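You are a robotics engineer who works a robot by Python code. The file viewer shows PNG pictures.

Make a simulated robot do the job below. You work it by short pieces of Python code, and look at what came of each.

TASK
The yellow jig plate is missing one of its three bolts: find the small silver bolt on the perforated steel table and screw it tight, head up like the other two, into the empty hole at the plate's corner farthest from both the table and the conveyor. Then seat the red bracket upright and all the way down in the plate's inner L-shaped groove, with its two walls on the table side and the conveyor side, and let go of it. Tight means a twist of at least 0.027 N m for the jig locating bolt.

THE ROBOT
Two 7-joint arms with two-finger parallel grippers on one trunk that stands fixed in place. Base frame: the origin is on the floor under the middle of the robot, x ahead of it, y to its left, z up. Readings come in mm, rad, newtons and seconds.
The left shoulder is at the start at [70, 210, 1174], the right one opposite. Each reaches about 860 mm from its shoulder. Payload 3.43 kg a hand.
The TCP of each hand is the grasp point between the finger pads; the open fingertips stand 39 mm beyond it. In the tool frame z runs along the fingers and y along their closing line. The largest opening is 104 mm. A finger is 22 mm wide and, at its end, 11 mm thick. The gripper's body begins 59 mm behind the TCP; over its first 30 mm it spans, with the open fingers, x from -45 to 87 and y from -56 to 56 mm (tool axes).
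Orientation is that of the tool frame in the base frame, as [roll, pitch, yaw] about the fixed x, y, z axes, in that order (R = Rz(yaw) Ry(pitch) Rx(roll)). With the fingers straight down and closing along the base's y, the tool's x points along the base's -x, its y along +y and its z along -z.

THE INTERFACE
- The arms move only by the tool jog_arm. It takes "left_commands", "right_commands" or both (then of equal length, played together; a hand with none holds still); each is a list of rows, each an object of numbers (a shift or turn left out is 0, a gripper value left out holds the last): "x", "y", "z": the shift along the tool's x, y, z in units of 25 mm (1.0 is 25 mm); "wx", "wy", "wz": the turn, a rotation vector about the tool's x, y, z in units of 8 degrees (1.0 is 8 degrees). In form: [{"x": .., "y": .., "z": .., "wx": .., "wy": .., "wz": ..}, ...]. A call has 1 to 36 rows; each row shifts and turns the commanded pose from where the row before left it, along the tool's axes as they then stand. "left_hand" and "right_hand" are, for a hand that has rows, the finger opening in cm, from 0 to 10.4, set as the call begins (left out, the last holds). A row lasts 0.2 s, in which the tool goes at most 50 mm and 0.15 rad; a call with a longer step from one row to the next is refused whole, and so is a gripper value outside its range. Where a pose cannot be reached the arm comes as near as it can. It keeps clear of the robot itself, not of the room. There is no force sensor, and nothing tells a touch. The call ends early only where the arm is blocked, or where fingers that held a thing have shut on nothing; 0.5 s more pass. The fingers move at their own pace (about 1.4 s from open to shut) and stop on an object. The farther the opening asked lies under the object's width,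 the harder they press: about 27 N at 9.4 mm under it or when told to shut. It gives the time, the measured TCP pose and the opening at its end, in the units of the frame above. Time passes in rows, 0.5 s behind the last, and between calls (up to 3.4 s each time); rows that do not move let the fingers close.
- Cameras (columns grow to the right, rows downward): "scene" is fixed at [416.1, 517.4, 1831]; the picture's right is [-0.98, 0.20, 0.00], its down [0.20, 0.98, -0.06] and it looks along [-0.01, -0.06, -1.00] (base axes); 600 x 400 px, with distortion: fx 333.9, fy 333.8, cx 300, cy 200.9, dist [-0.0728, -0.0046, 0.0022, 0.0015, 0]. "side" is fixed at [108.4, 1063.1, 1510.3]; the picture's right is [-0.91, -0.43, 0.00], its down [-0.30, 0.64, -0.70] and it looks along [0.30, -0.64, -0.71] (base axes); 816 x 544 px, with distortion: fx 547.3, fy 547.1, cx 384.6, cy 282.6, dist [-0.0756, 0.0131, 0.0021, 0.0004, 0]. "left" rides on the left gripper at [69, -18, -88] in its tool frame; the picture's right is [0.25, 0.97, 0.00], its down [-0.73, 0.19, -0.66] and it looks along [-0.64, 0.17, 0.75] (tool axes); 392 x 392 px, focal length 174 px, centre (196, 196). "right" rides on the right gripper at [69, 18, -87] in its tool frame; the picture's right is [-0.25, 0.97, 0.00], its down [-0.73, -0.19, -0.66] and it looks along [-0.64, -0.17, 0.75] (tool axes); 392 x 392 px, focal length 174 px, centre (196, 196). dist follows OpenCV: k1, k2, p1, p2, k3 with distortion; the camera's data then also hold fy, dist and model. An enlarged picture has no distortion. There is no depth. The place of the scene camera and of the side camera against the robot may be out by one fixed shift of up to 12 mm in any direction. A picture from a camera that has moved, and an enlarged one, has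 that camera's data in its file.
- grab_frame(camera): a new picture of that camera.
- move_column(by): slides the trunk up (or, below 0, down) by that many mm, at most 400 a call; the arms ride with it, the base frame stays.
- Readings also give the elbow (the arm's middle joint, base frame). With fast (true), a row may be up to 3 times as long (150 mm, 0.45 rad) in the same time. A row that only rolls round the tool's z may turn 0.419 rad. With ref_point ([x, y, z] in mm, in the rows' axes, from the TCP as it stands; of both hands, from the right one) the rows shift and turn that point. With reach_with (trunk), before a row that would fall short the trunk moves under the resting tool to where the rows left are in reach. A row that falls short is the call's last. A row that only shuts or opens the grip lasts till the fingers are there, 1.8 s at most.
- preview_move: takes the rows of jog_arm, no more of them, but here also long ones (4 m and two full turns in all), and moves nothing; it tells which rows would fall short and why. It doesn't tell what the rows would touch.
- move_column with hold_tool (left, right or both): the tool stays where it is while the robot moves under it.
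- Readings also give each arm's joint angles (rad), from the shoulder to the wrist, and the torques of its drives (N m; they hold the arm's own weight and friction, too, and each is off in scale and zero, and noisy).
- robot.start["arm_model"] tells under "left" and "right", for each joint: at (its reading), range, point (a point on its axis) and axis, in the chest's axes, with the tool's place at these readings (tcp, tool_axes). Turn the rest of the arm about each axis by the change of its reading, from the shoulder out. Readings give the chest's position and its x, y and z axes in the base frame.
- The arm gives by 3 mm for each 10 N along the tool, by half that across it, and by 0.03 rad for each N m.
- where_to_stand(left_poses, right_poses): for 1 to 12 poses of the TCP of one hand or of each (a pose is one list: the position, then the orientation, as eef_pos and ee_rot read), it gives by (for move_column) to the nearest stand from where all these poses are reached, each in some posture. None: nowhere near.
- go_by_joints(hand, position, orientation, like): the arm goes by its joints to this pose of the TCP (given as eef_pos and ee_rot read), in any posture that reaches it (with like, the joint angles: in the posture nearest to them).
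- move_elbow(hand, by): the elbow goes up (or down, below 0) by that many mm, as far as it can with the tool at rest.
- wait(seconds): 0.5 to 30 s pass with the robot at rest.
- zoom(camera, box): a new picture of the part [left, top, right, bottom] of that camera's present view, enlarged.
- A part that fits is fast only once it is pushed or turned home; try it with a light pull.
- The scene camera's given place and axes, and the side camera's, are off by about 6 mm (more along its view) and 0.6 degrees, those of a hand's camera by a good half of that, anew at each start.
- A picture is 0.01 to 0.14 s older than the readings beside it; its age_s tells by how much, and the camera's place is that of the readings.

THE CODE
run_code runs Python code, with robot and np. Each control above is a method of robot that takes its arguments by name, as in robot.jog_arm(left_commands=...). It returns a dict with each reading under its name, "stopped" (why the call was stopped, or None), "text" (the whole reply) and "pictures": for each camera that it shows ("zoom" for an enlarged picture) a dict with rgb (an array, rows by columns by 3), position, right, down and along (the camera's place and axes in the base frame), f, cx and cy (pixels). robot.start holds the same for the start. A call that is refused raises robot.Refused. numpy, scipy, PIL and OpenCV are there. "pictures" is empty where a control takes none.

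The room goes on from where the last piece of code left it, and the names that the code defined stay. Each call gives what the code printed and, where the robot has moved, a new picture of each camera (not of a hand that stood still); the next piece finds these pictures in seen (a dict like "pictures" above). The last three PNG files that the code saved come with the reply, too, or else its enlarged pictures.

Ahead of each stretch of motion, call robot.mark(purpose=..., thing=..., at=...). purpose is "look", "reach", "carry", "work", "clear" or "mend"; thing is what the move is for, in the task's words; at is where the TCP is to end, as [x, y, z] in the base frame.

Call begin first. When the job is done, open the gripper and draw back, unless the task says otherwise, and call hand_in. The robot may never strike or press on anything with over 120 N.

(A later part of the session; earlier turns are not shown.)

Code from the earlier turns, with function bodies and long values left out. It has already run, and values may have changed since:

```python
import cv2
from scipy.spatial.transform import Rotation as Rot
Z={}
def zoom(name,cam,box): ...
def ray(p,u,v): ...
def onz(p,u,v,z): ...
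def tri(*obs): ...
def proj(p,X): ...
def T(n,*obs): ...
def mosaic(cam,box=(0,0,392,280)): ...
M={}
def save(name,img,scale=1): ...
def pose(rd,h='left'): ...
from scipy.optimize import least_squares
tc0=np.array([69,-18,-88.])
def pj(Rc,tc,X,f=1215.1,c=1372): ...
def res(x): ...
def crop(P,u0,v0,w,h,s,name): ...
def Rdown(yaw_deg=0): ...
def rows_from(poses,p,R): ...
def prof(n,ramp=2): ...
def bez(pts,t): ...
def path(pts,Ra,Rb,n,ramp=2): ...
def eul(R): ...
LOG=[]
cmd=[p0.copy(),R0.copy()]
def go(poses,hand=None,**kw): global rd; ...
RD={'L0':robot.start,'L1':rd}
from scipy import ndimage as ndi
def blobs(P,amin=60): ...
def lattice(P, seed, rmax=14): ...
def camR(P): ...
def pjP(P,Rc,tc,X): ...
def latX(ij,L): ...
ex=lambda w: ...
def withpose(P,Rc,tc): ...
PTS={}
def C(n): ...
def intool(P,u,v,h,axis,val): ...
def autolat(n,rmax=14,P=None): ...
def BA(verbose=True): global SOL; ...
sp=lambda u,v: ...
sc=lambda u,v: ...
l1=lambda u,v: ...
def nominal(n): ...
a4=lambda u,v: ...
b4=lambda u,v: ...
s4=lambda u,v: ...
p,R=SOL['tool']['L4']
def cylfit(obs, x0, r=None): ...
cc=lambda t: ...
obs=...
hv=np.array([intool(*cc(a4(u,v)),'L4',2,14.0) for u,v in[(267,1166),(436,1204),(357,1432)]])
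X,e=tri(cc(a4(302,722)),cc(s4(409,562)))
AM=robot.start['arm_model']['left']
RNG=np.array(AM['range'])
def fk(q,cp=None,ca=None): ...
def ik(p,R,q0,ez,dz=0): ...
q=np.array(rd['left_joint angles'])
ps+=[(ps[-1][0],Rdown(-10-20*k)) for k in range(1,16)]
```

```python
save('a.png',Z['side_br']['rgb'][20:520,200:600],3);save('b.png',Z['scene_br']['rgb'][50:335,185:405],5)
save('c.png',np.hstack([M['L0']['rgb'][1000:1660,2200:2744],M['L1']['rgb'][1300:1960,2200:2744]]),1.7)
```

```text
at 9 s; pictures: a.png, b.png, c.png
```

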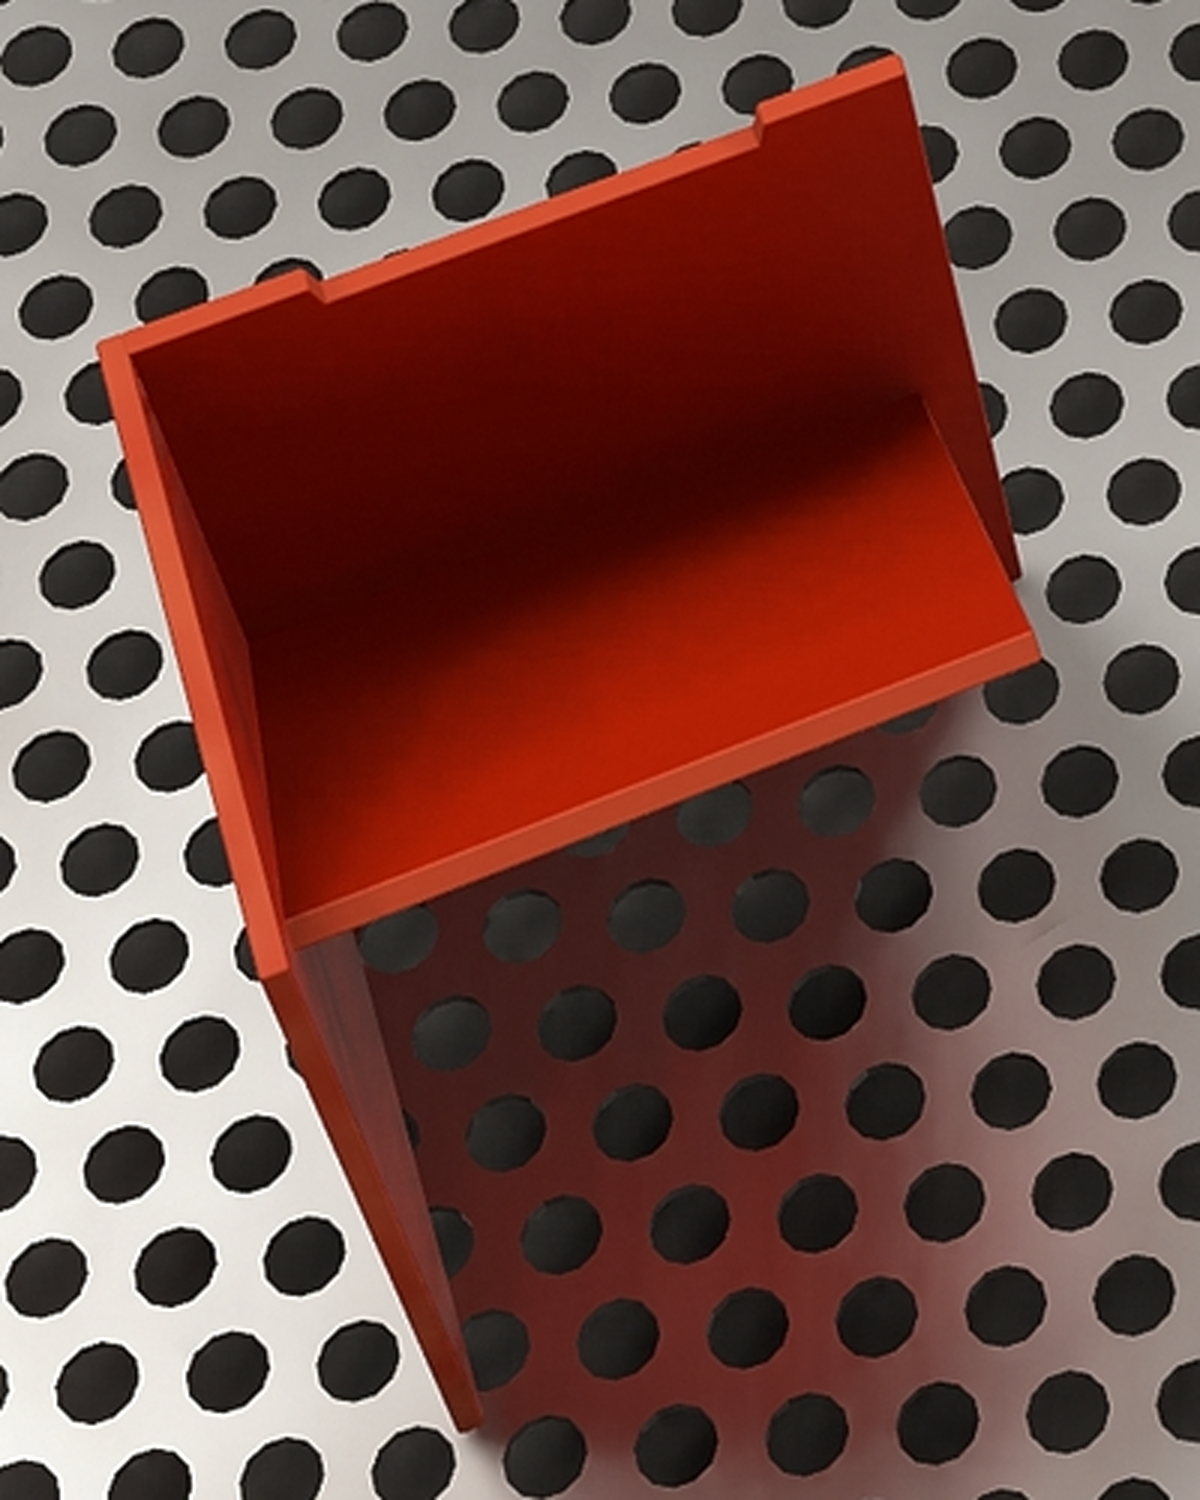

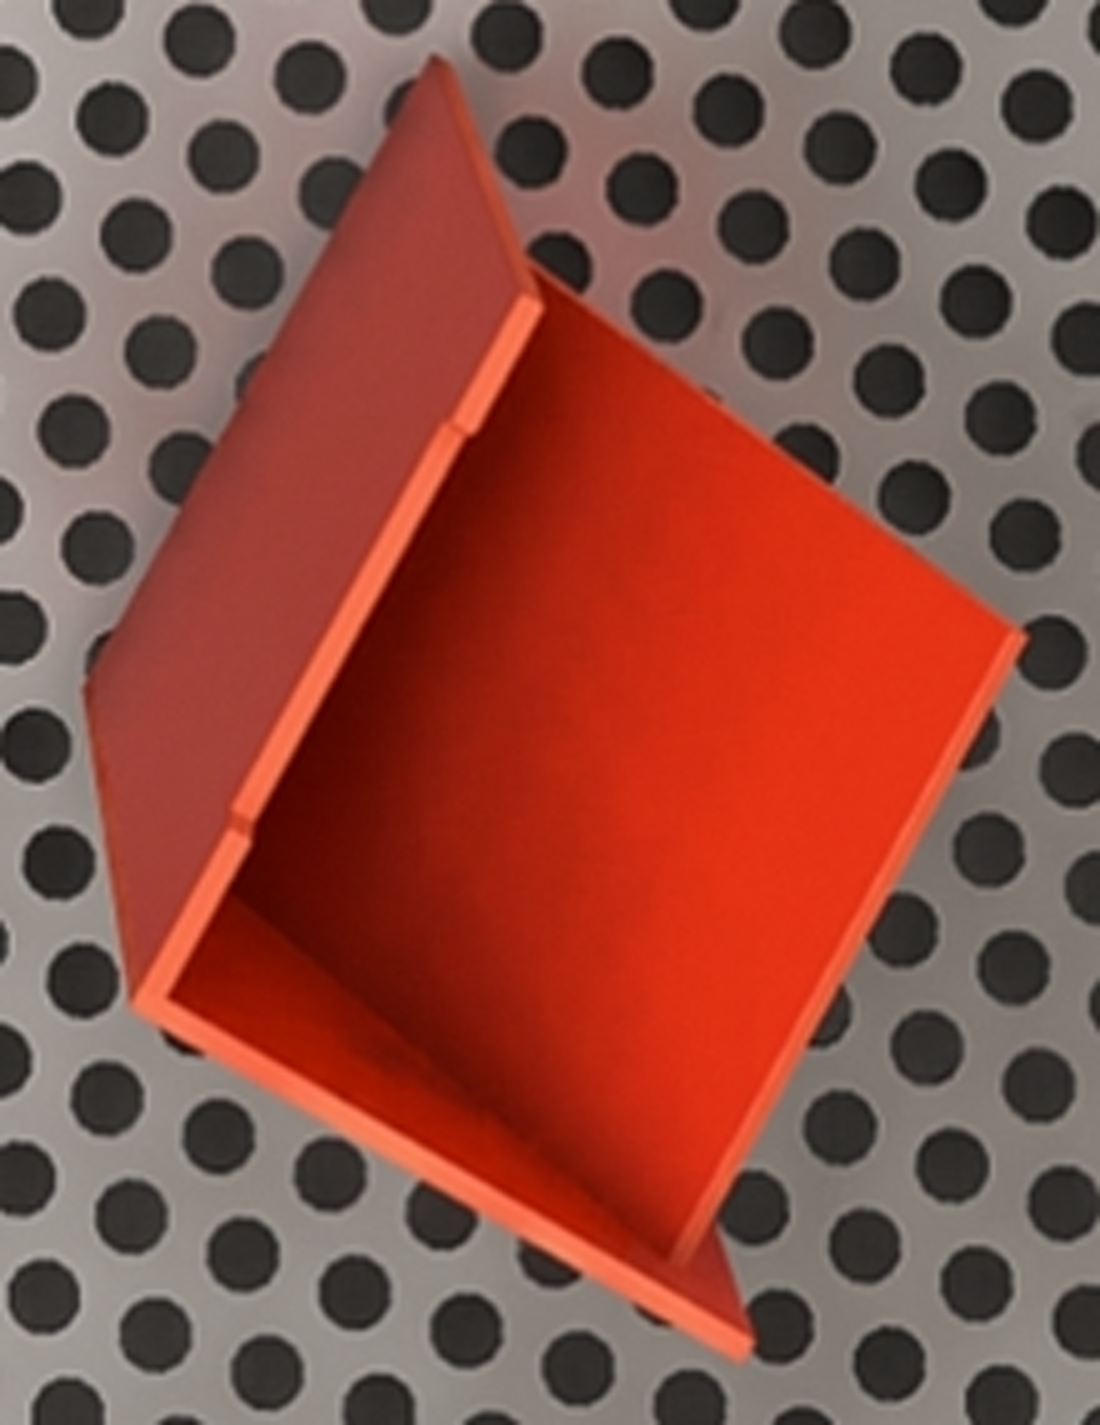

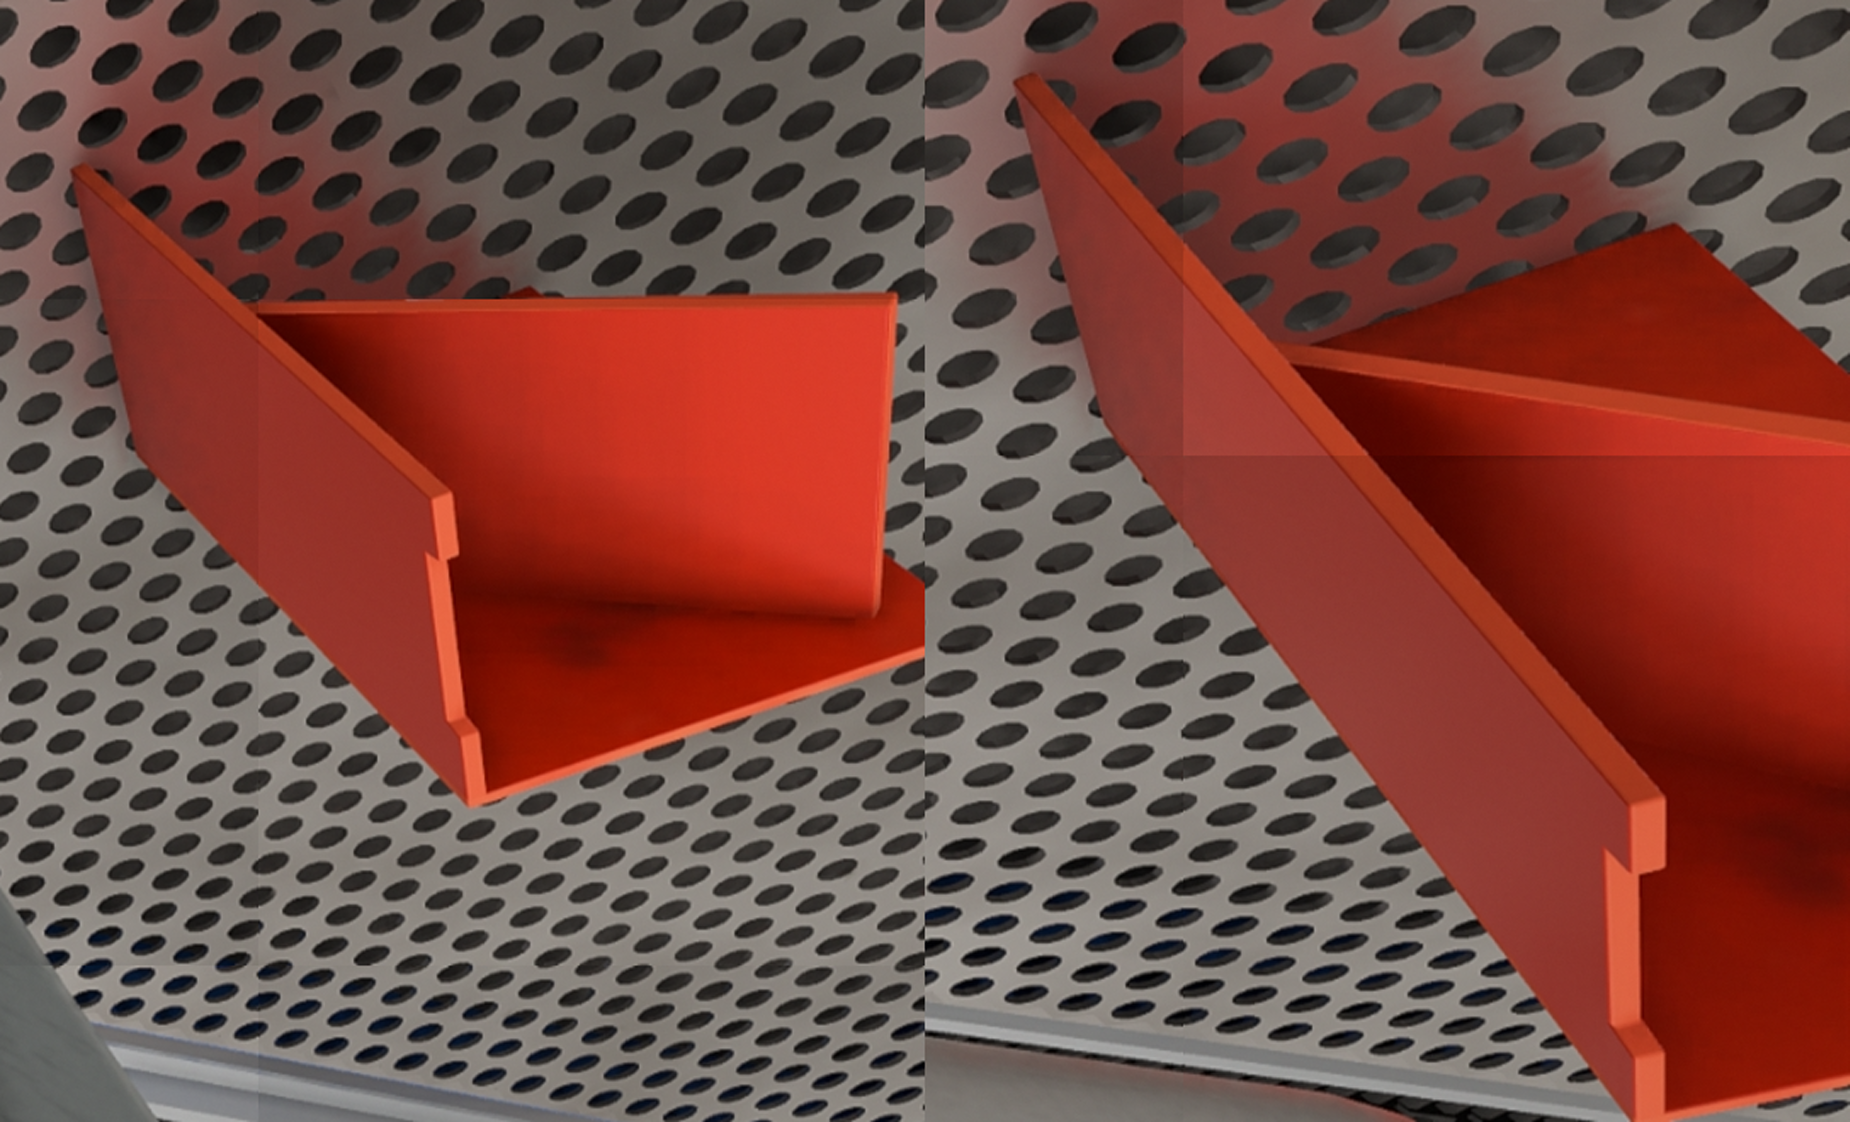

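```python
sb=lambda u,v:('side_br',200+u/3,20+v/3);cb=lambda u,v:('scene_br',185+u/5,50+v/5)
b0=lambda u,v:('L0',2200+u/1.7,1000+v/1.7);b1=lambda u,v:('L1',2200+u/1.7-544,1300+v/1.7)
BP={'c_out':[sb(97,342),cb(130,1009),b0(469,808)],'c_in':[sb(129,354),cb(166,999),b0(486,793)],
'A_out':[sb(899,52),cb(522,290),b0(432,497),b1(1630,806)],'A_in':[sb(906,76),cb(546,303),b0(453,491),b1(1665,795)],
'B_out':[sb(262,981),cb(743,1365)],'B_in':[sb(290,972),cb(757,1341)],
'A_bot':[cb(432,54),b0(72,171),b1(1014,80)],'A_botin':[sb(1022,578),b0(85,164),b1(1034,72)],
'c_bot':[cb(82,688),b0(137,458)],'sh_tip':[sb(1030,628),cb(1012,625),b0(886,305)]}
BX={}
for k,v in BP.items(): BX[k],e=tri(*[cc(t) for t in v]);print(k,BX[k],np.round(e,2))
print(onz(*cc(sb(458,1433)),795.1),onz(*cc(sb(484,1425)),795.1),onz(*cc(b1(1675,223)),795.1))
uA=BX['A_out']-BX['c_out'];uB=BX['B_out']-BX['c_out'];print(np.linalg.norm(uA),np.linalg.norm(uB),np.degrees(np.arctan2(uA[1],uA[0])),np.degrees(np.arctan2(uB[1],uB[0])))
o,d=ray(*cc(sb(920,394)));n=uB/np.linalg.norm(uB);print('shelf root',o+d*((BX['A_in']-o)@n)/(d@n))
```

```text
c_out [435.873 832.143 902.832] [0.08 0.12 0.06]
c_in [431.981 831.895 902.863] [0.09 0.11 0.11]
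A_out [379.994 768.144 902.809] [0.15 0.13 0.3  0.13]
A_in [377.908 770.154 902.693] [0.16 0.23 0.14 0.02]
B_out [380.318 880.791 902.799] [0.12 0.12]
B_in [378.435 878.827 902.622] [0.03 0.03]
A_bot [380.111 768.535 795.503] [0.08 0.27 0.22]
A_botin [378.222 770.262 795.279] [0.14 0.2  0.1 ]
c_bot [435.824 831.65  796.135] [0.12 0.12]
sh_tip [336.097 815.244 894.351] [0.35 0.24 0.13]
[380.637 880.614 795.1  ] [378.618 878.734 795.1  ] [378.868 878.996 795.1  ]
84.96127126417768 73.84447480298886 -131.1247929436076 138.7927659500101
shelf root [382.222 775.039 841.739]
at 9 s; pictures: none, as the robot has not moved
```

```python
def best_ik(p,R,q0,dz=0):
    cp=np.array(rd['chest position'])+[0,0,dz];mid=RNG.mean(1);hw=(RNG[:,1]-RNG[:,0])/2
    def f(q):
        a,b,pts,J=fk(q,cp);m=hw-np.abs(q-mid)
        return np.r_[a-p,200*Rot.from_matrix(b@R.T).as_rotvec(),np.exp(-m[:6]*6)]
    s=least_squares(f,q0);return s.x,round(np.abs(s.fun[:6]).max(),1),round((hw-np.abs(s.x-mid))[:6].min(),2)
aA=uA/np.linalg.norm(uA);aB=uB/np.linalg.norm(uB)
for dz in(-100,-140,-180):
    print('dz',dz,'screw',*best_ik(np.array([433,240,835]),Rdown(-10),q,dz))
    for lean in(20,25,30):
        L=Rot.from_euler('y',-lean,degrees=True).as_matrix()
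        Rg=Rdown(48.85)@L;pg=BX['c_out']+aA*32+aB*1.4+[0,0,-15]
        print('  ',lean,'grasp',*best_ik(pg,Rg,np.array([-0.4,1.9,-0.2,1.5,-0.9,0.15,2.5]),dz),'| seat',*best_ik(np.array([533,299,892]),Rdown(90)@L,q+[0,0,0,0,0,0,1.5],dz))
```

```text
dz -100 screw [-1.006  2.457  0.843  2.139 -1.055  0.184  2.74 ] 0.0 0.11
   20 grasp [-0.834  2.116 -0.354  0.792 -0.289  0.78   2.664] 0.0 0.32 | seat [-1.064  2.669  0.925  1.629 -1.466  0.247  4.136] 0.1 -0.1
   25 grasp [-0.701  2.039 -0.183  0.883 -0.552  0.556  2.425] 0.0 0.45 | seat [-1.084  2.718  0.926  1.62  -1.523  0.212  4.163] 0.1 -0.15
   30 grasp [-0.557  1.94  -0.062  0.969 -0.701  0.323  2.269] 0.0 0.59 | seat [-1.107  2.768  0.923  1.608 -1.578  0.18   4.189] 0.3 -0.2
dz -140 screw [-0.941  2.432  0.926  2.144 -1.149  0.281  2.738] 0.0 0.13
   20 grasp [-0.763  2.148 -0.374  0.759 -0.373  0.848  2.603] 0.0 0.39 | seat [-0.976  2.688  0.907  1.61  -1.496  0.326  4.089] 0.1 -0.12
   25 grasp [-0.645  2.064 -0.142  0.827 -0.69   0.6    2.323] 0.0 0.5 | seat [-0.995  2.736  0.906  1.605 -1.547  0.29   4.113] 0.2 -0.17
   30 grasp [-0.489  1.982 -0.069  0.937 -0.785  0.368  2.226] 0.0 0.58 | seat [-1.016  2.783  0.902  1.598 -1.598  0.255  4.137] 0.3 -0.22
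dz -180 screw [-0.86   2.427  0.97   2.131 -1.21   0.386  2.723] 0.0 0.14
   20 grasp [-0.727  2.183 -0.397  0.698 -0.428  0.938  2.561] 0.0 0.38 | seat [-0.893  2.716  0.88   1.57  -1.527  0.406  4.024] 0.1 -0.15
   25 grasp [-0.624  2.11  -0.143  0.754 -0.767  0.679  2.265] 0.0 0.46 | seat [-0.911  2.761  0.881  1.569 -1.575  0.367  4.045] 0.2 -0.19
   30 grasp [-0.46   2.039 -0.082  0.886 -0.84   0.44   2.199] 0.0 0.53 | seat [-0.931  2.805  0.878  1.566 -1.622  0.328  4.066] 0.4 -0.24
at 9 s; pictures: none, as the robot has not moved
```

```python
for dz in(-60,-110):
  for s_ in(40,55,70):
    for lean in(5,9,13,16):
        L=Rot.from_euler('y',lean,degrees=True).as_matrix()
        Rg=Rdown(48.85-180)@L;pg=BX['c_out']+aA*s_+aB*1.4+[0,0,-15]
        print(dz,s_,lean,'G',*best_ik(pg,Rg,np.array([-0.6,2.0,-0.2,1.0,-0.5,0.5,-.5]),dz),'|S',*best_ik(np.array([533,330.7-s_,892]),Rdown(-90)@L,q+[0,0,0,0,0,0,-1.5],dz))
```

```text
-60 40 5 G [-1.387  2.084 -0.142  0.288  0.006  1.26  -0.205] 4.9 -0.24 |S [-1.079  2.544  0.862  1.656 -1.199  0.317  0.972] 0.0 0.02
-60 40 9 G [-1.271  2.088 -0.231  0.418  0.011  1.144 -0.207] 0.5 -0.12 |S [-1.1    2.576  0.892  1.652 -1.267  0.275  0.989] 0.0 -0.01
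-60 40 13 G [-1.085  2.106 -0.344  0.636 -0.049  0.954 -0.268] 0.0 0.07 |S [-1.121  2.611  0.916  1.646 -1.332  0.237  1.008] 0.0 -0.05
-60 40 16 G [-0.986  2.104 -0.343  0.747 -0.153  0.832 -0.363] 0.0 0.17 |S [-1.136  2.638  0.93   1.64  -1.377  0.21   1.023] 0.1 -0.07
-60 55 5 G [-1.248  2.093 -0.268  0.439  0.017  1.203 -0.2  ] 0.3 -0.1 |S [-1.095  2.565  0.897  1.663 -1.215  0.31   1.004] 0.0 0.0
-60 55 9 G [-1.066  2.116 -0.381  0.655 -0.044  1.016 -0.259] 0.0 0.09 |S [-1.117  2.598  0.928  1.656 -1.285  0.271  1.02 ] 0.0 -0.03
-60 55 13 G [-0.94   2.112 -0.37   0.794 -0.197  0.858 -0.392] 0.0 0.21 |S [-1.138  2.634  0.952  1.648 -1.352  0.234  1.037] 0.1 -0.07
-60 55 16 G [-0.856  2.087 -0.314  0.868 -0.335  0.74  -0.511] 0.0 0.3 |S [-1.153  2.662  0.965  1.64  -1.399  0.209  1.051] 0.1 -0.1
-60 70 5 G [-1.052  2.124 -0.414  0.671 -0.034  1.078 -0.248] 0.0 0.1 |S [-1.112  2.586  0.933  1.667 -1.232  0.304  1.036] 0.0 -0.02
-60 70 9 G [-0.929  2.126 -0.406  0.809 -0.193  0.923 -0.382] 0.0 0.22 |S [-1.134  2.621  0.964  1.658 -1.304  0.266  1.049] 0.0 -0.06
-60 70 13 G [-0.819  2.091 -0.321  0.9   -0.4    0.766 -0.551] 0.0 0.33 |S [-1.155  2.657  0.988  1.646 -1.373  0.231  1.065] 0.1 -0.09
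-60 70 16 G [-0.737  2.042 -0.231  0.949 -0.553  0.635 -0.677] 0.0 0.41 |S [-1.17   2.686  1.001  1.636 -1.421  0.207  1.077] 0.1 -0.12
-110 40 5 G [-1.296  2.094 -0.22   0.223  0.004  1.373 -0.205] 4.5 -0.14 |S [-1.002  2.543  0.916  1.634 -1.308  0.39   0.927] 0.0 0.02
-110 40 9 G [-1.141  2.109 -0.347  0.4    0.023  1.232 -0.194] 0.1 0.01 |S [-1.014  2.579  0.927  1.634 -1.358  0.353  0.945] 0.0 -0.01
-110 40 13 G [-0.949  2.144 -0.463  0.642 -0.048  1.029 -0.262] 0.0 0.2 |S [-1.027  2.617  0.935  1.633 -1.405  0.32   0.965] 0.0 -0.05
-110 40 16 G [-0.856  2.146 -0.433  0.749 -0.2    0.907 -0.392] 0.0 0.3 |S [-1.037  2.646  0.939  1.63  -1.44   0.297  0.98 ] 0.1 -0.08
-110 55 5 G [-1.116  2.116 -0.385  0.427  0.032  1.288 -0.186] 0.1 0.04 |S [-1.019  2.563  0.952  1.642 -1.322  0.384  0.961] 0.0 0.0
-110 55 9 G [-0.935  2.154 -0.499  0.659 -0.034  1.092 -0.248] 0.0 0.22 |S [-1.031  2.601  0.964  1.639 -1.374  0.35   0.977] 0.0 -0.03
-110 55 13 G [-0.818  2.154 -0.439  0.789 -0.271  0.933 -0.445] 0.0 0.33 |S [-1.043  2.639  0.971  1.635 -1.423  0.318  0.995] 0.1 -0.07
-110 55 16 G [-0.744  2.119 -0.319  0.839 -0.494  0.804 -0.627] 0.0 0.41 |S [-1.053  2.669  0.974  1.63  -1.459  0.296  1.008] 0.1 -0.1
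-110 70 5 G [-0.924  2.163 -0.532  0.673 -0.014  1.156 -0.23 ] 0.0 0.23 |S [-1.036  2.584  0.989  1.646 -1.338  0.378  0.993] 0.0 -0.02
-110 70 9 G [-0.812  2.168 -0.473  0.802 -0.269  1.001 -0.437] 0.0 0.34 |S [-1.048  2.623  1.001  1.641 -1.391  0.346  1.008] 0.0 -0.06
-110 70 13 G [-0.72   2.12  -0.302  0.856 -0.589  0.827 -0.692] 0.0 0.43 |S [-1.061  2.663  1.007  1.634 -1.442  0.317  1.023] 0.1 -0.1
-110 70 16 G [-0.644  2.067 -0.188  0.895 -0.75   0.677 -0.82 ] 0.0 0.5 |S [-1.07   2.694  1.01   1.627 -1.479  0.296  1.035] 0.1 -0.13
at 9 s; pictures: none, as the robot has not moved
```

```python
qf=np.array([2.1,0.5,-2.2,1.6,-1.3,0.25,1.0])
for dz in(0,-60,-110):
  print(dz,'screw',*best_ik(np.array([433,240,835]),Rdown(-10),qf+[0,0,0,.5,0,0,1.7],dz))
  for s_ in(35,55):
    for lean in(13,20,30,45):
        L=Rot.from_euler('y',lean,degrees=True).as_matrix()
        Rg=Rdown(48.85-180)@L;pg=BX['c_out']+aA*s_+aB*1.4+[0,0,-15]
        print(dz,s_,lean,'G',*best_ik(pg,Rg,np.array([2.0,1.0,-2.2,1.0,-1.0,0.5,-1.]),dz),'|S',*best_ik(np.array([533,330.7-s_,892]),Rdown(-90)@L,qf,dz))
```

```text
0 screw [ 1.776  0.716 -2.167  2.036 -1.09  -0.06   2.655] 0.0 0.38
0 35 13 G [ 1.338  1.015 -2.739  0.025 -0.388  1.166 -0.599] 0.6 -0.17 |S [ 1.921  0.52  -2.296  1.627 -1.211  0.159  1.03 ] 0.0 0.26
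0 35 20 G [ 1.594  1.13  -2.282  0.342 -0.901  0.556 -1.187] 0.0 0.28 |S [ 1.92   0.427 -2.344  1.62  -1.255  0.136  1.094] 0.0 0.21
0 35 30 G [ 1.555  1.413 -1.824  0.834 -0.868  0.012 -1.229] 0.0 0.6 |S [ 1.902  0.289 -2.415  1.591 -1.322  0.122  1.172] 0.0 0.14
0 35 45 G [ 0.229  1.585 -0.654  1.196 -0.488 -0.222 -1.087] 0.0 0.98 |S [ 1.838  0.087 -2.529  1.501 -1.433  0.134  1.25 ] 0.0 0.03
0 55 13 G [ 1.547  1.053 -2.519  0.227 -0.892  0.854 -1.1  ] 0.1 0.05 |S [ 1.92   0.476 -2.292  1.636 -1.204  0.171  1.08 ] 0.0 0.26
0 55 20 G [ 1.684  1.293 -2.039  0.625 -1.029  0.222 -1.271] 0.0 0.44 |S [ 1.919  0.381 -2.341  1.623 -1.25   0.155  1.139] 0.0 0.22
0 55 30 G [ 1.556  1.496 -1.787  1.002 -0.888 -0.073 -1.187] 0.0 0.58 |S [ 1.902  0.24  -2.414  1.586 -1.318  0.151  1.209] 0.0 0.15
0 55 45 G [ 0.655  1.641 -1.139  1.315 -0.454 -0.264 -1.022] 0.0 0.92 |S [ 1.836  0.036 -2.53   1.485 -1.432  0.173  1.271] 0.0 0.03
-60 screw [ 1.963  0.718 -2.196  2.109 -1.116  0.073  2.712] 0.0 0.35
-60 35 13 G [ 1.397  1.006 -2.845 -0.111 -0.444  1.335 -0.636] 1.5 -0.28 |S [ 2.071  0.507 -2.333  1.661 -1.242  0.276  1.024] 0.0 0.22
-60 35 20 G [ 1.774  1.094 -2.423  0.275 -1.037  0.615 -1.28 ] 0.0 0.14 |S [ 2.068  0.416 -2.375  1.659 -1.281  0.251  1.077] 0.0 0.18
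-60 35 30 G [ 1.911  1.42  -1.986  0.831 -1.04  -0.046 -1.305] 0.0 0.43 |S [ 2.049  0.283 -2.439  1.642 -1.34   0.23   1.146] 0.0 0.13
-60 35 45 G [ 0.157  1.704 -0.54   1.259 -0.576 -0.182 -1.015] 0.0 0.86 |S [ 1.988  0.085 -2.543  1.58  -1.44   0.225  1.219] 0.0 0.02
-60 55 13 G [ 1.724  1.032 -2.692  0.205 -1.012  0.93  -1.181] 0.5 -0.13 |S [ 2.069  0.465 -2.325  1.67  -1.232  0.289  1.074] 0.0 0.23
-60 55 20 G [ 1.951  1.274 -2.174  0.593 -1.176  0.195 -1.347] 0.0 0.29 |S [ 2.067  0.371 -2.369  1.663 -1.272  0.271  1.123] 0.0 0.19
-60 55 30 G [ 1.977  1.506 -1.974  0.993 -1.088 -0.146 -1.268] 0.0 0.38 |S [ 2.049  0.235 -2.434  1.638 -1.333  0.259  1.183] 0.0 0.13
-60 55 45 G [ 0.483  1.732 -0.859  1.371 -0.583 -0.235 -0.991] 0.0 0.83 |S [ 1.987  0.034 -2.541  1.566 -1.437  0.265  1.24 ] 0.0 0.02
-110 screw [ 2.115  0.713 -2.214  2.14  -1.132  0.2    2.735] 0.0 0.33
-110 35 13 G [ 1.383  1.065 -2.915 -0.255  0.057  1.504 -0.176] 3.0 -0.35 |S [ 2.189  0.484 -2.364  1.657 -1.269  0.382  0.993] 0.0 0.2
-110 35 20 G [ 1.891  1.042 -2.648  0.221 -1.073  0.768 -1.272] 0.4 -0.08 |S [ 2.185  0.397 -2.402  1.66  -1.304  0.354  1.038] 0.0 0.16
-110 35 30 G [ 2.167  1.383 -2.117  0.781 -1.162 -0.068 -1.358] 0.0 0.3 |S [ 2.166  0.269 -2.46   1.653 -1.358  0.325  1.097] 0.0 0.11
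-110 35 45 G [ 0.145  1.788 -0.474  1.279 -0.656 -0.134 -0.981] 0.0 0.78 |S [ 2.106  0.078 -2.556  1.612 -1.45   0.304  1.164] 0.0 0.01
-110 55 13 G [ 1.89   1.014 -2.834  0.227 -1.092  0.96  -1.232] 2.6 -0.27 |S [ 2.187  0.444 -2.353  1.667 -1.257  0.396  1.043] 0.0 0.21
-110 55 20 G [ 2.095  1.203 -2.279  0.481 -1.277  0.237 -1.422] 0.0 0.19 |S [ 2.183  0.353 -2.393  1.664 -1.293  0.375  1.084] 0.0 0.17
-110 55 30 G [ 2.298  1.472 -2.142  0.947 -1.227 -0.183 -1.317] 0.0 0.24 |S [ 2.165  0.222 -2.453  1.649 -1.349  0.355  1.134] 0.0 0.11
-110 55 45 G [ 0.372  1.81  -0.683  1.39  -0.67  -0.185 -0.956] 0.0 0.76 |S [ 2.106  0.028 -2.553  1.598 -1.445  0.344  1.185] 0.0 0.01
at 9 s; pictures: none, as the robot has not moved
```

```python
robot.mark(purpose='carry',thing='small silver bolt into the empty hole',at=[433,240.3,856])
rd=robot.move_column(by=-120,hold_tool='both');print(rd['text'])
```

```text
time: 11.3
left_eef_pos: [432.1, 240.0, 871.5]
left_ee_rot: [3.139, 0.003, 2.962]
left_opening: 10.7
left_joint angles: [-0.801, 2.506, 0.757, 2.164, -0.998, 0.328, 2.768]
left_joint torques: [15.45, 4.05, 5.23, -2.54, 0.21, -0.01, 0.02]
left_elbow: [300.1, 404.1, 1248.6]
right_eef_pos: [377.6, 14.6, 1039.3]
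right_ee_rot: [-3.14, -0.002, -3.141]
right_opening: 104.1
right_joint angles: [2.515, 0.112, -1.836, 1.904, -1.066, 0.831, -2.829]
right_joint torques: [12.57, 3.16, 3.1, -4.21, -0.11, -0.04, -0.01]
right_elbow: [284.0, -219.8, 1339.6]
trunk travel left (down, up): [-549.0, 391.0]
chest position: [3.7, 1.3, 1057.0]
chest axes: [[1.0, 0.0, -0.0035], [0.0, 1.0, -0.0011], [0.0035, 0.0011, 1.0]]
at 11 s; pictures: scene, side
```

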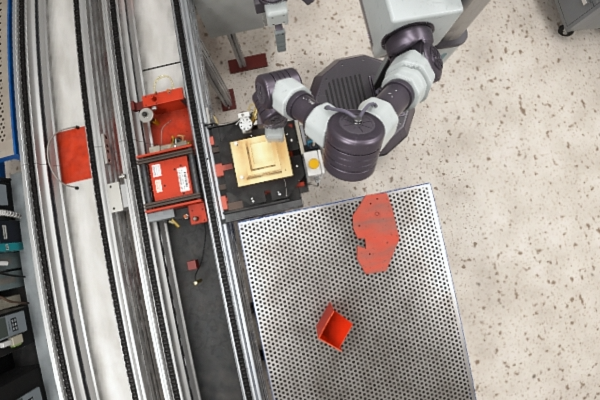

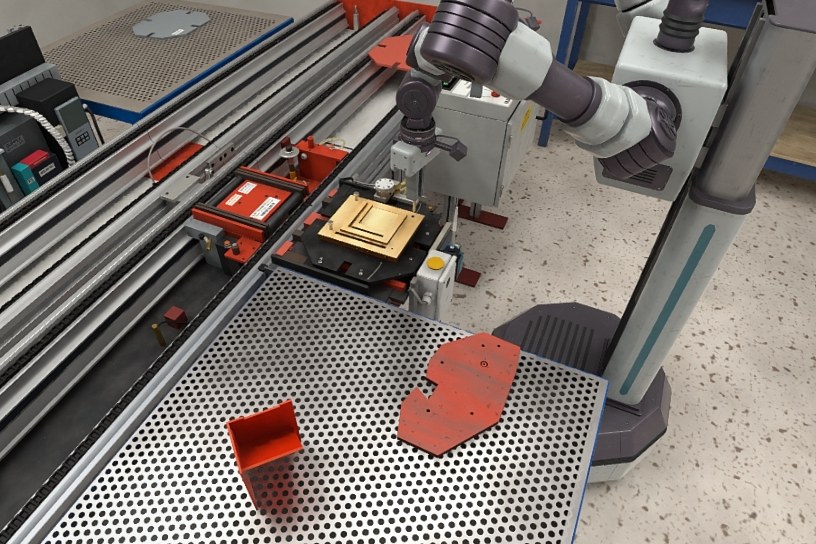

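```python
def edge_samples(segs,step=2.0,margin=1.5):
    X=[];T_=[];I=[]
    for i,(a,b) in enumerate(segs):
        a=np.array(a,float);b=np.array(b,float);L=np.linalg.norm(b-a)
        for s in np.arange(margin,L-margin,step): X.append(a+(b-a)*s/L);T_.append((b-a)/L);I.append(i)
    return np.array(X),np.array(T_),np.array(I)
def find_edges(P,uv,nr,rng,thr=4,mask=None):
    if 'blur' not in P:P['blur']=cv2.GaussianBlur(P['rgb'].astype(np.float32),(0,0),0.8)
    g=P['blur'];h,w=g.shape[:2];ss=np.arange(-rng,rng+.01,.25)
    xy=(uv[:,None,:]+ss[None,:,None]*nr[:,None,:]-.5).astype(np.float32)
    pr=cv2.remap(g,xy[...,0],xy[...,1],cv2.INTER_CUBIC,borderMode=cv2.BORDER_REPLICATE)
    d=np.linalg.norm(ndi.gaussian_filter1d(pr,3,axis=1,order=1),axis=2)*4
    k=d.argmax(1);ok=(d.max(1)>thr)&(k>2)&(k<len(ss)-3)&(uv[:,0]>rng)&(uv[:,1]>rng)&(uv[:,0]<w-rng)&(uv[:,1]<h-rng)
    if mask is not None: ok&=mask(uv)
    return uv+ss[k][:,None]*nr,ok
def handmask(P,ywid=19):
    # hides fingers and body
    polys=[]
    pts=np.array([(x,y,z) for x in(-13,13) for y in(-ywid-3,ywid+3) for z in(-50,27)]+[(0,4,62),(0,-4,62)],float)
    hull=cv2.convexHull(pjP(P,SOL['Rc'],SOL['tc'],pts).astype(np.float32))
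    def m(uv):
        a=np.array([cv2.pointPolygonTest(hull,(float(u),float(v)),True)<-8 for u,v in uv])
        U=uv[:,0]-P['cx']+1372;V=uv[:,1]-P['cy']+1372
        return a&(V<1625+(U-300)*0.125)
    return m
X_=SOL['X']
PSEG=[(X_[a],X_[b]) for a,b in[('pc2','pc1'),('pc1','pc3'),('pc2','pc4'),('pc3','pc4'),('r4','r1'),('gB_out','g_out'),('g_out','gA_out')]]
PX,PT,PI=edge_samples(PSEG)
for k,r_ in(('sh',1.9),):
    t=np.linspace(0,2*np.pi,16,endpoint=False);PX=np.r_[PX,X_[k]+r_*np.c_[np.cos(t),np.sin(t),0*t]];PT=np.r_[PT,np.c_[-np.sin(t),np.cos(t),0*t]];PI=np.r_[PI,[7]*16]
def plate_pose(P,rd_,ywid=19,draw=None):
    p0_,R0_=pose(rd_);x=np.zeros(6);mk=handmask(P,ywid)
    def cam(x):
        R=ex(x[:3])@R0_;return R@SOL['Rc'],p0_+x[3:]+R@SOL['tc']
    for rng in(14,7,4):
        uv=pjP(P,*cam(x),PX);t=pjP(P,*cam(x),PX+PT*.1)-uv;t/=np.linalg.norm(t,axis=1)[:,None];nr=np.c_[-t[:,1],t[:,0]]
        m,ok=find_edges(P,uv,nr,rng,12,mk)
        f=lambda x:np.r_[((pjP(P,*cam(x),PX[ok])-m[ok])*nr[ok]).sum(1),x[:3]/0.002,x[3:]/1.0]
        s=least_squares(f,x,loss='cauchy' if rng<10 else 'soft_l1',x_scale=[.001]*3+[1]*3);x=s.x
    e=s.fun[:-6];p=p0_+x[3:];R=ex(x[:3])@R0_
    print('vis pose',p,'rot',np.degrees(Rot.from_matrix(R@Rdown().T).as_euler('ZYX'))[::-1],'toolz',R[:,2],'d',x[3:],'n',np.bincount(PI[ok],minlength=8),'med',round(np.median(np.abs(e)),2))
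    if draw:
        im=P['rgb'].copy()
        for u,v in pjP(P,*cam(x),PX[ok]): cv2.circle(im,(int(u),int(v)),2,(0,255,0),-1)
        save(draw,im,.5)
    return p,R
print(SOL['tool']['L4'][0]);plate_pose(M['L4'],RD['L4'])
V={}
V[5]=mosaic('left',(112,84,392,252));p,R=plate_pose(V[5],rd)
TIP=np.array([-0.5,-0.05,59.05]);HOLE=X_['hole'].copy();print('tip',p+R@TIP,'hole',HOLE)
zoom('side_f5','side',[350,170,480,260])
save('a.png',np.hstack([M['L4']['rgb'][940:1290,1290:1540],V[5]['rgb'][940-588:1290-588,1290-784:1540-784]]),2.5);crop(Z['side_f5'],350,180,130,120,8,'b.png')
```

```text
[431.329 238.939 871.454]
vis pose [431.479 238.903 871.253] rot [  0.066  -0.096 -10.124] toolz [ 0.002  0.001 -1.   ] d [-0.021 -0.197 -0.747] n [70 85 11  8 34 38  4 16] med 0.02
vis pose [431.824 238.934 871.783] rot [  0.069  -0.069 -10.156] toolz [ 0.001  0.001 -1.   ] d [-0.276 -1.066  0.283] n [70 85 11  8 34 38  4 16] med 0.02
tip [432.39  238.854 812.734] hole [433.417 240.298 799.971]
side_f5 (542, 816, 3) 3265.6 225.3 676.7 [ 108.4 1063.1 1510.3]
at 11 s; pictures: a.png, b.png
```

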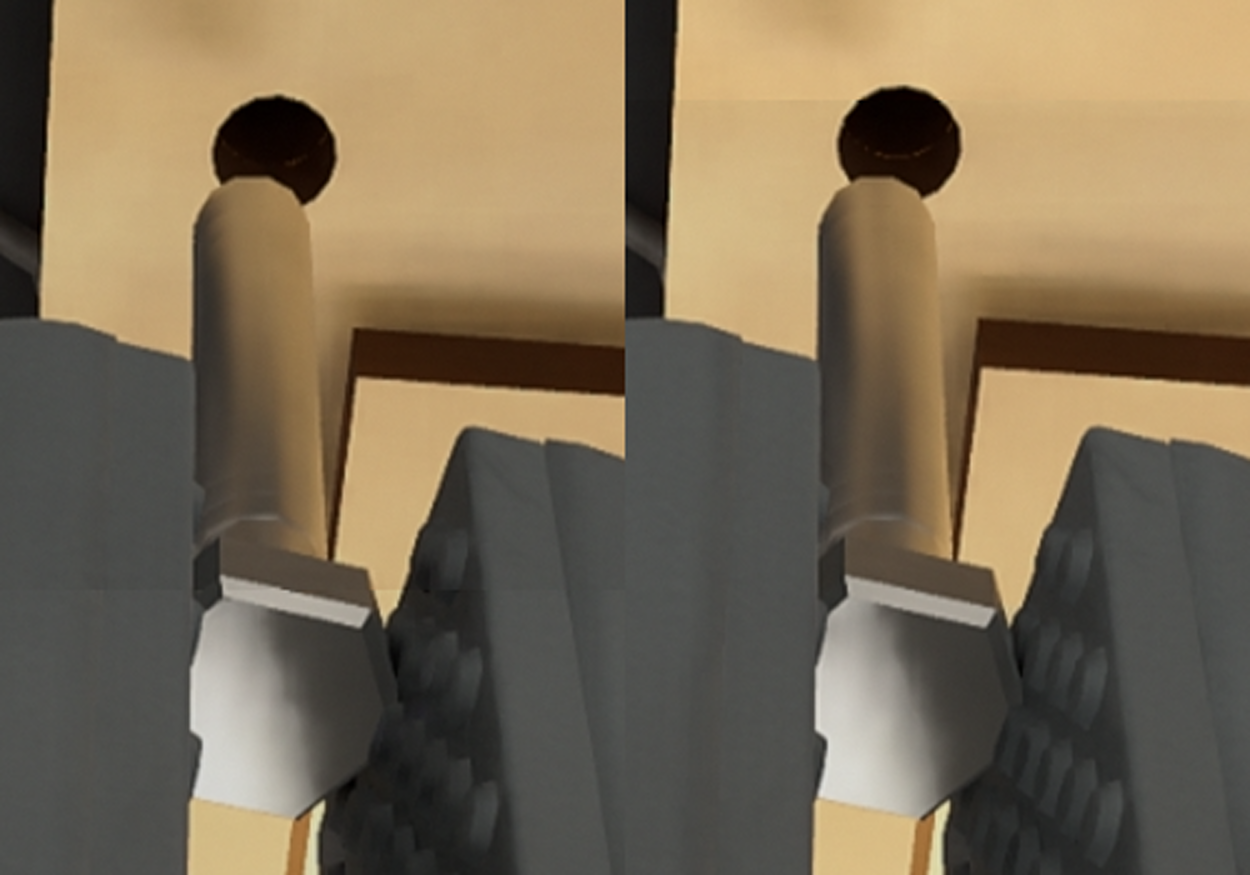

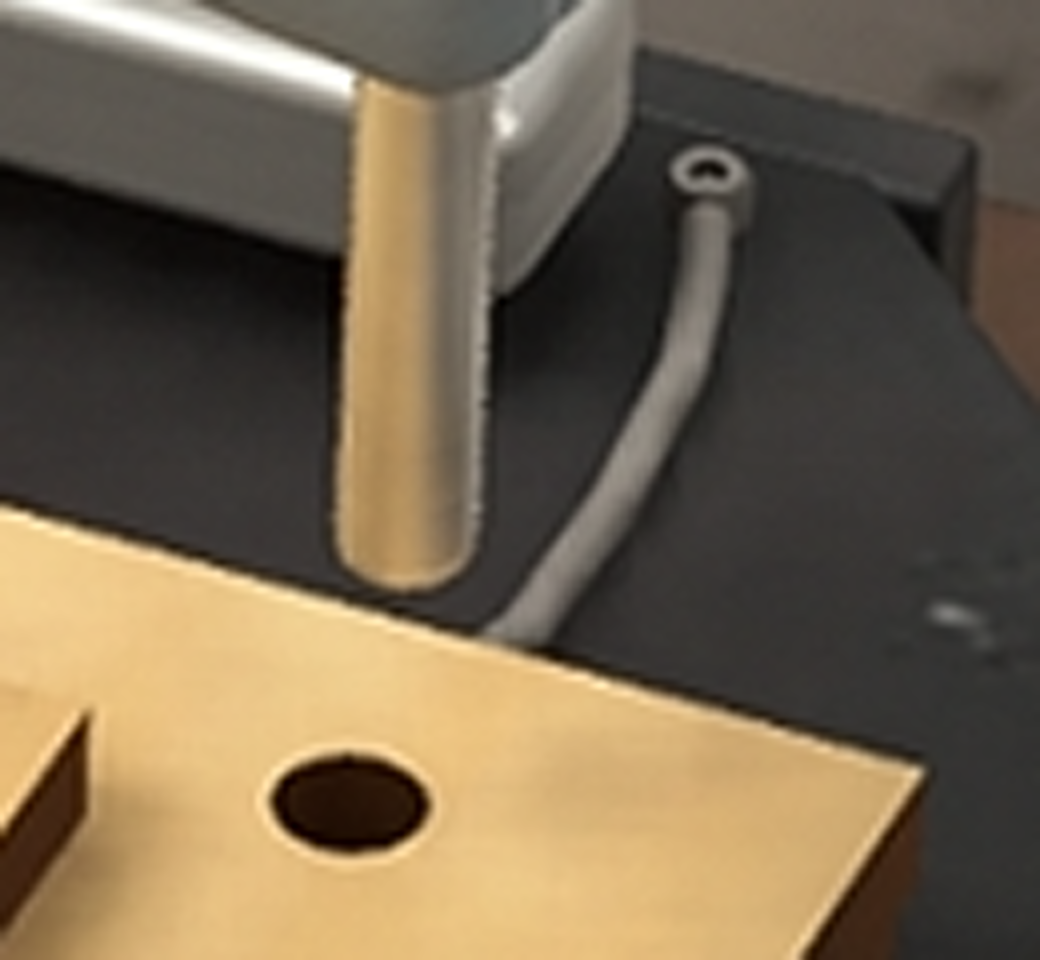

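```python
p4,R4=plate_pose(M['L4'],RD['L4']);TIP=R4.T@(np.array([431.96,238.82,812.4])-p4);print(TIP)
cmd[0],cmd[1]=p.copy(),R.copy()
tg=HOLE+[0,0,2.5]-R@TIP
go(path([p,[tg[0],tg[1],p[2]-3],tg],R,R,3,1))
V[6]=mosaic('left',(112,84,392,252));p,R=plate_pose(V[6],rd);print('tip',p+R@TIP-HOLE)
zoom('side_f6','side',[350,170,480,260]);crop(Z['side_f6'],350,180,130,120,8,'b.png');crop(V[6],506,352,250,350,2.5,'a.png')
```

```text
vis pose [431.479 238.903 871.253] rot [  0.066  -0.096 -10.124] toolz [ 0.002  0.001 -1.   ] d [-0.021 -0.197 -0.747] n [70 85 11  8 34 38  4 16] med 0.02
[-0.39  -0.065 58.854]
t 12.3 stop None pos [433.3 241.6 860.9] err [ 0.337  1.226 -0.425] roterr(deg,base) [-0.053 -0.095 -0.134] open 10.7
  q [-0.857, 2.477, 0.813, 2.159, -1.051, 0.302, 2.756] tau [16.59, 3.95, 5.32, -2.5, 0.18, -0.04, 0.06] chest [3.9, 1.4, 1055.4]
vis pose [432.896 240.732 860.801] rot [  0.024  -0.045 -10.166] toolz [ 0.001  0.    -1.   ] d [-0.404 -0.868 -0.099] n [70 85  9  7 33 38  4 16] med 0.03
tip [-0.099  0.316  1.976]
side_f6 (542, 816, 3) 3265.6 225.3 676.7 [ 108.4 1063.1 1510.3]
at 12 s; pictures: scene, left, side, b.png, a.png
```

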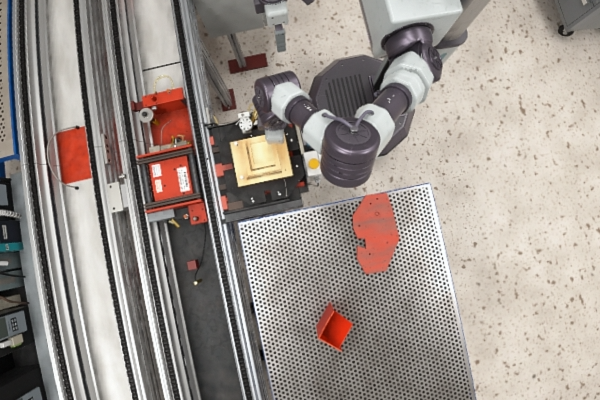

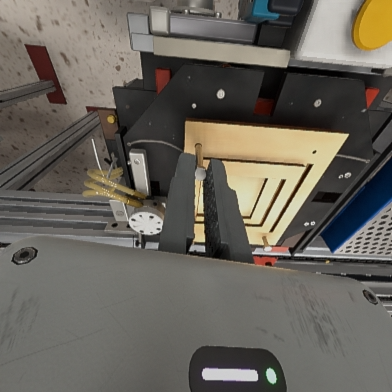

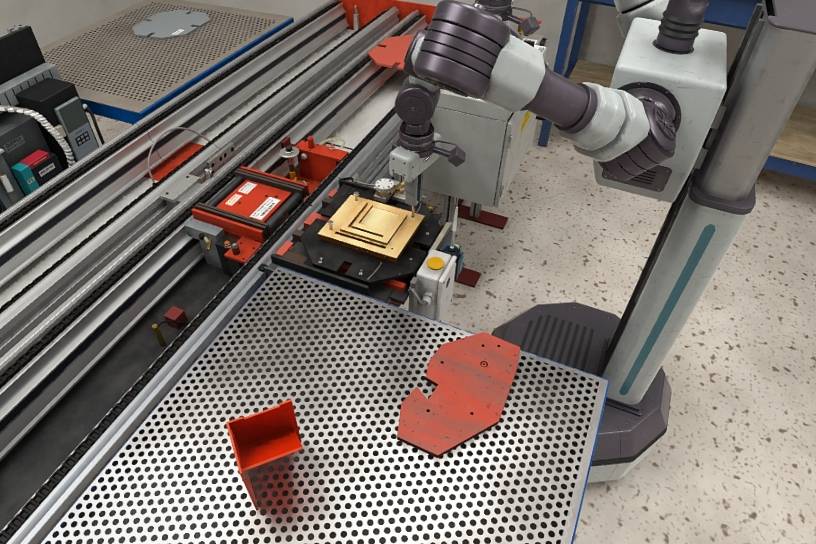

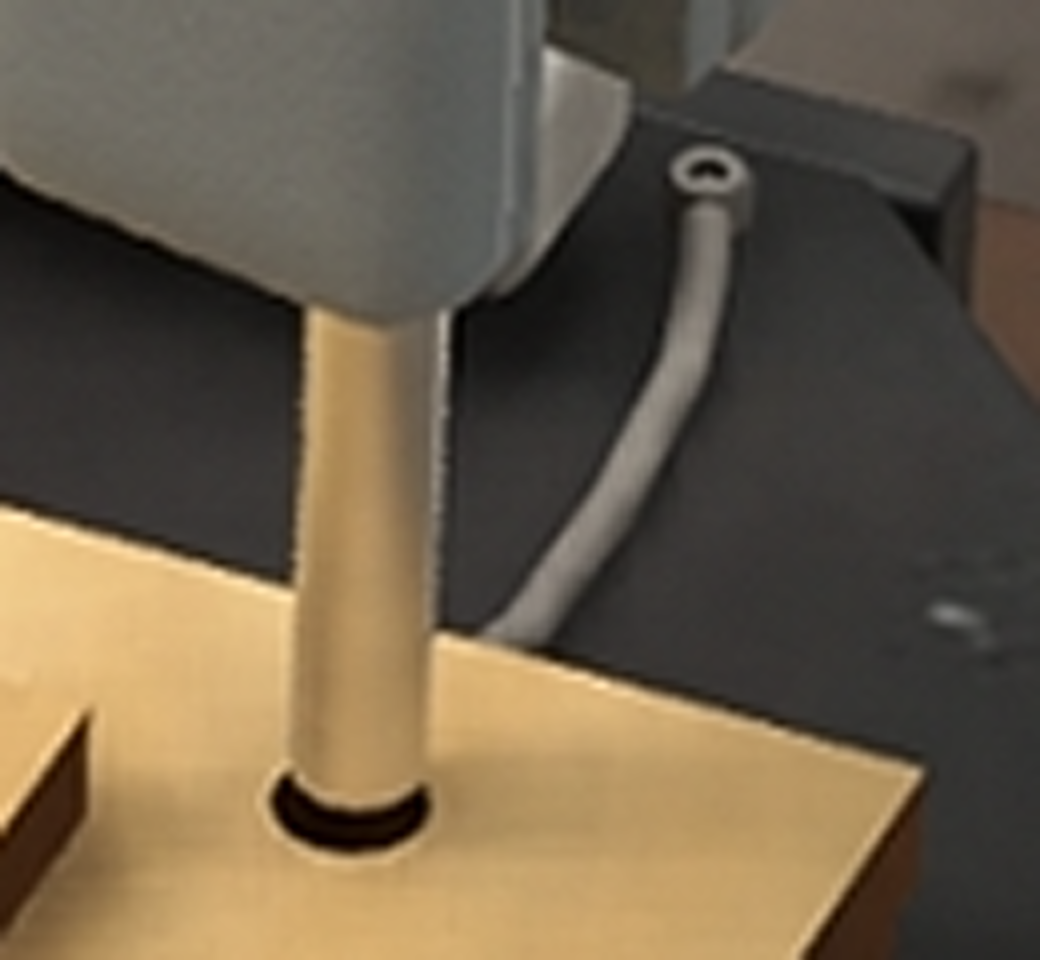

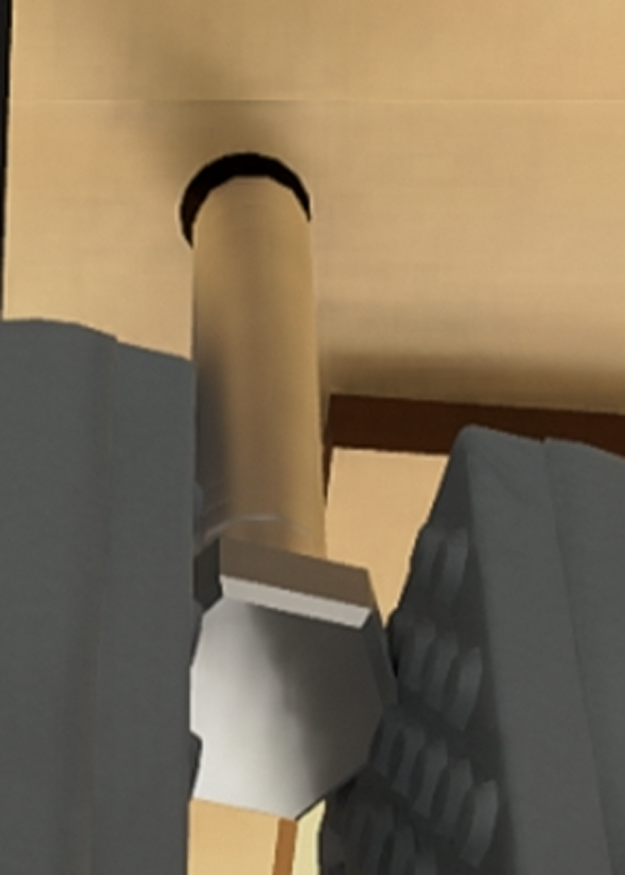

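```python
robot.mark(purpose='work',thing='small silver bolt into the empty hole',at=[433.1,240.3,838])
tg=cmd[0]+[0.2,-0.25,-6]
go(path([cmd[0],[tg[0],tg[1],cmd[0][2]-1],tg],cmd[1],cmd[1],3,1))
V[7]=mosaic('left',(112,84,392,252));p,R=plate_pose(V[7],rd);print('tip',p+R@TIP-HOLE,'lag',p-cmd[0])
zoom('side_f7','side',[350,170,480,260]);crop(Z['side_f7'],350,180,130,120,8,'b.png');crop(V[7],506,352,250,350,2.5,'a.png')
```

```text
t 13.1 stop None pos [432.6 242.  854.8] err [-0.563  1.876 -0.525] roterr(deg,base) [ 0.06  -0.115 -0.134] open 10.7
  q [-0.869, 2.477, 0.808, 2.161, -1.044, 0.286, 2.758] tau [15.81, 4.3, 6.11, -1.67, 0.21, 0.03, 0.1] chest [3.8, 1.5, 1055.4]
vis pose [432.556 241.005 855.314] rot [  0.074  -0.107 -10.15 ] toolz [ 0.002  0.001 -1.   ] d [-0.044 -0.995  0.514] n [70 85  8  7 33 38  4 16] med 0.02
tip [-0.368  0.629 -3.51 ] lag [-0.607  0.881 -0.01 ]
side_f7 (542, 816, 3) 3265.6 225.3 676.7 [ 108.4 1063.1 1510.3]
at 13 s; pictures: scene, left, side, b.png, a.png
```

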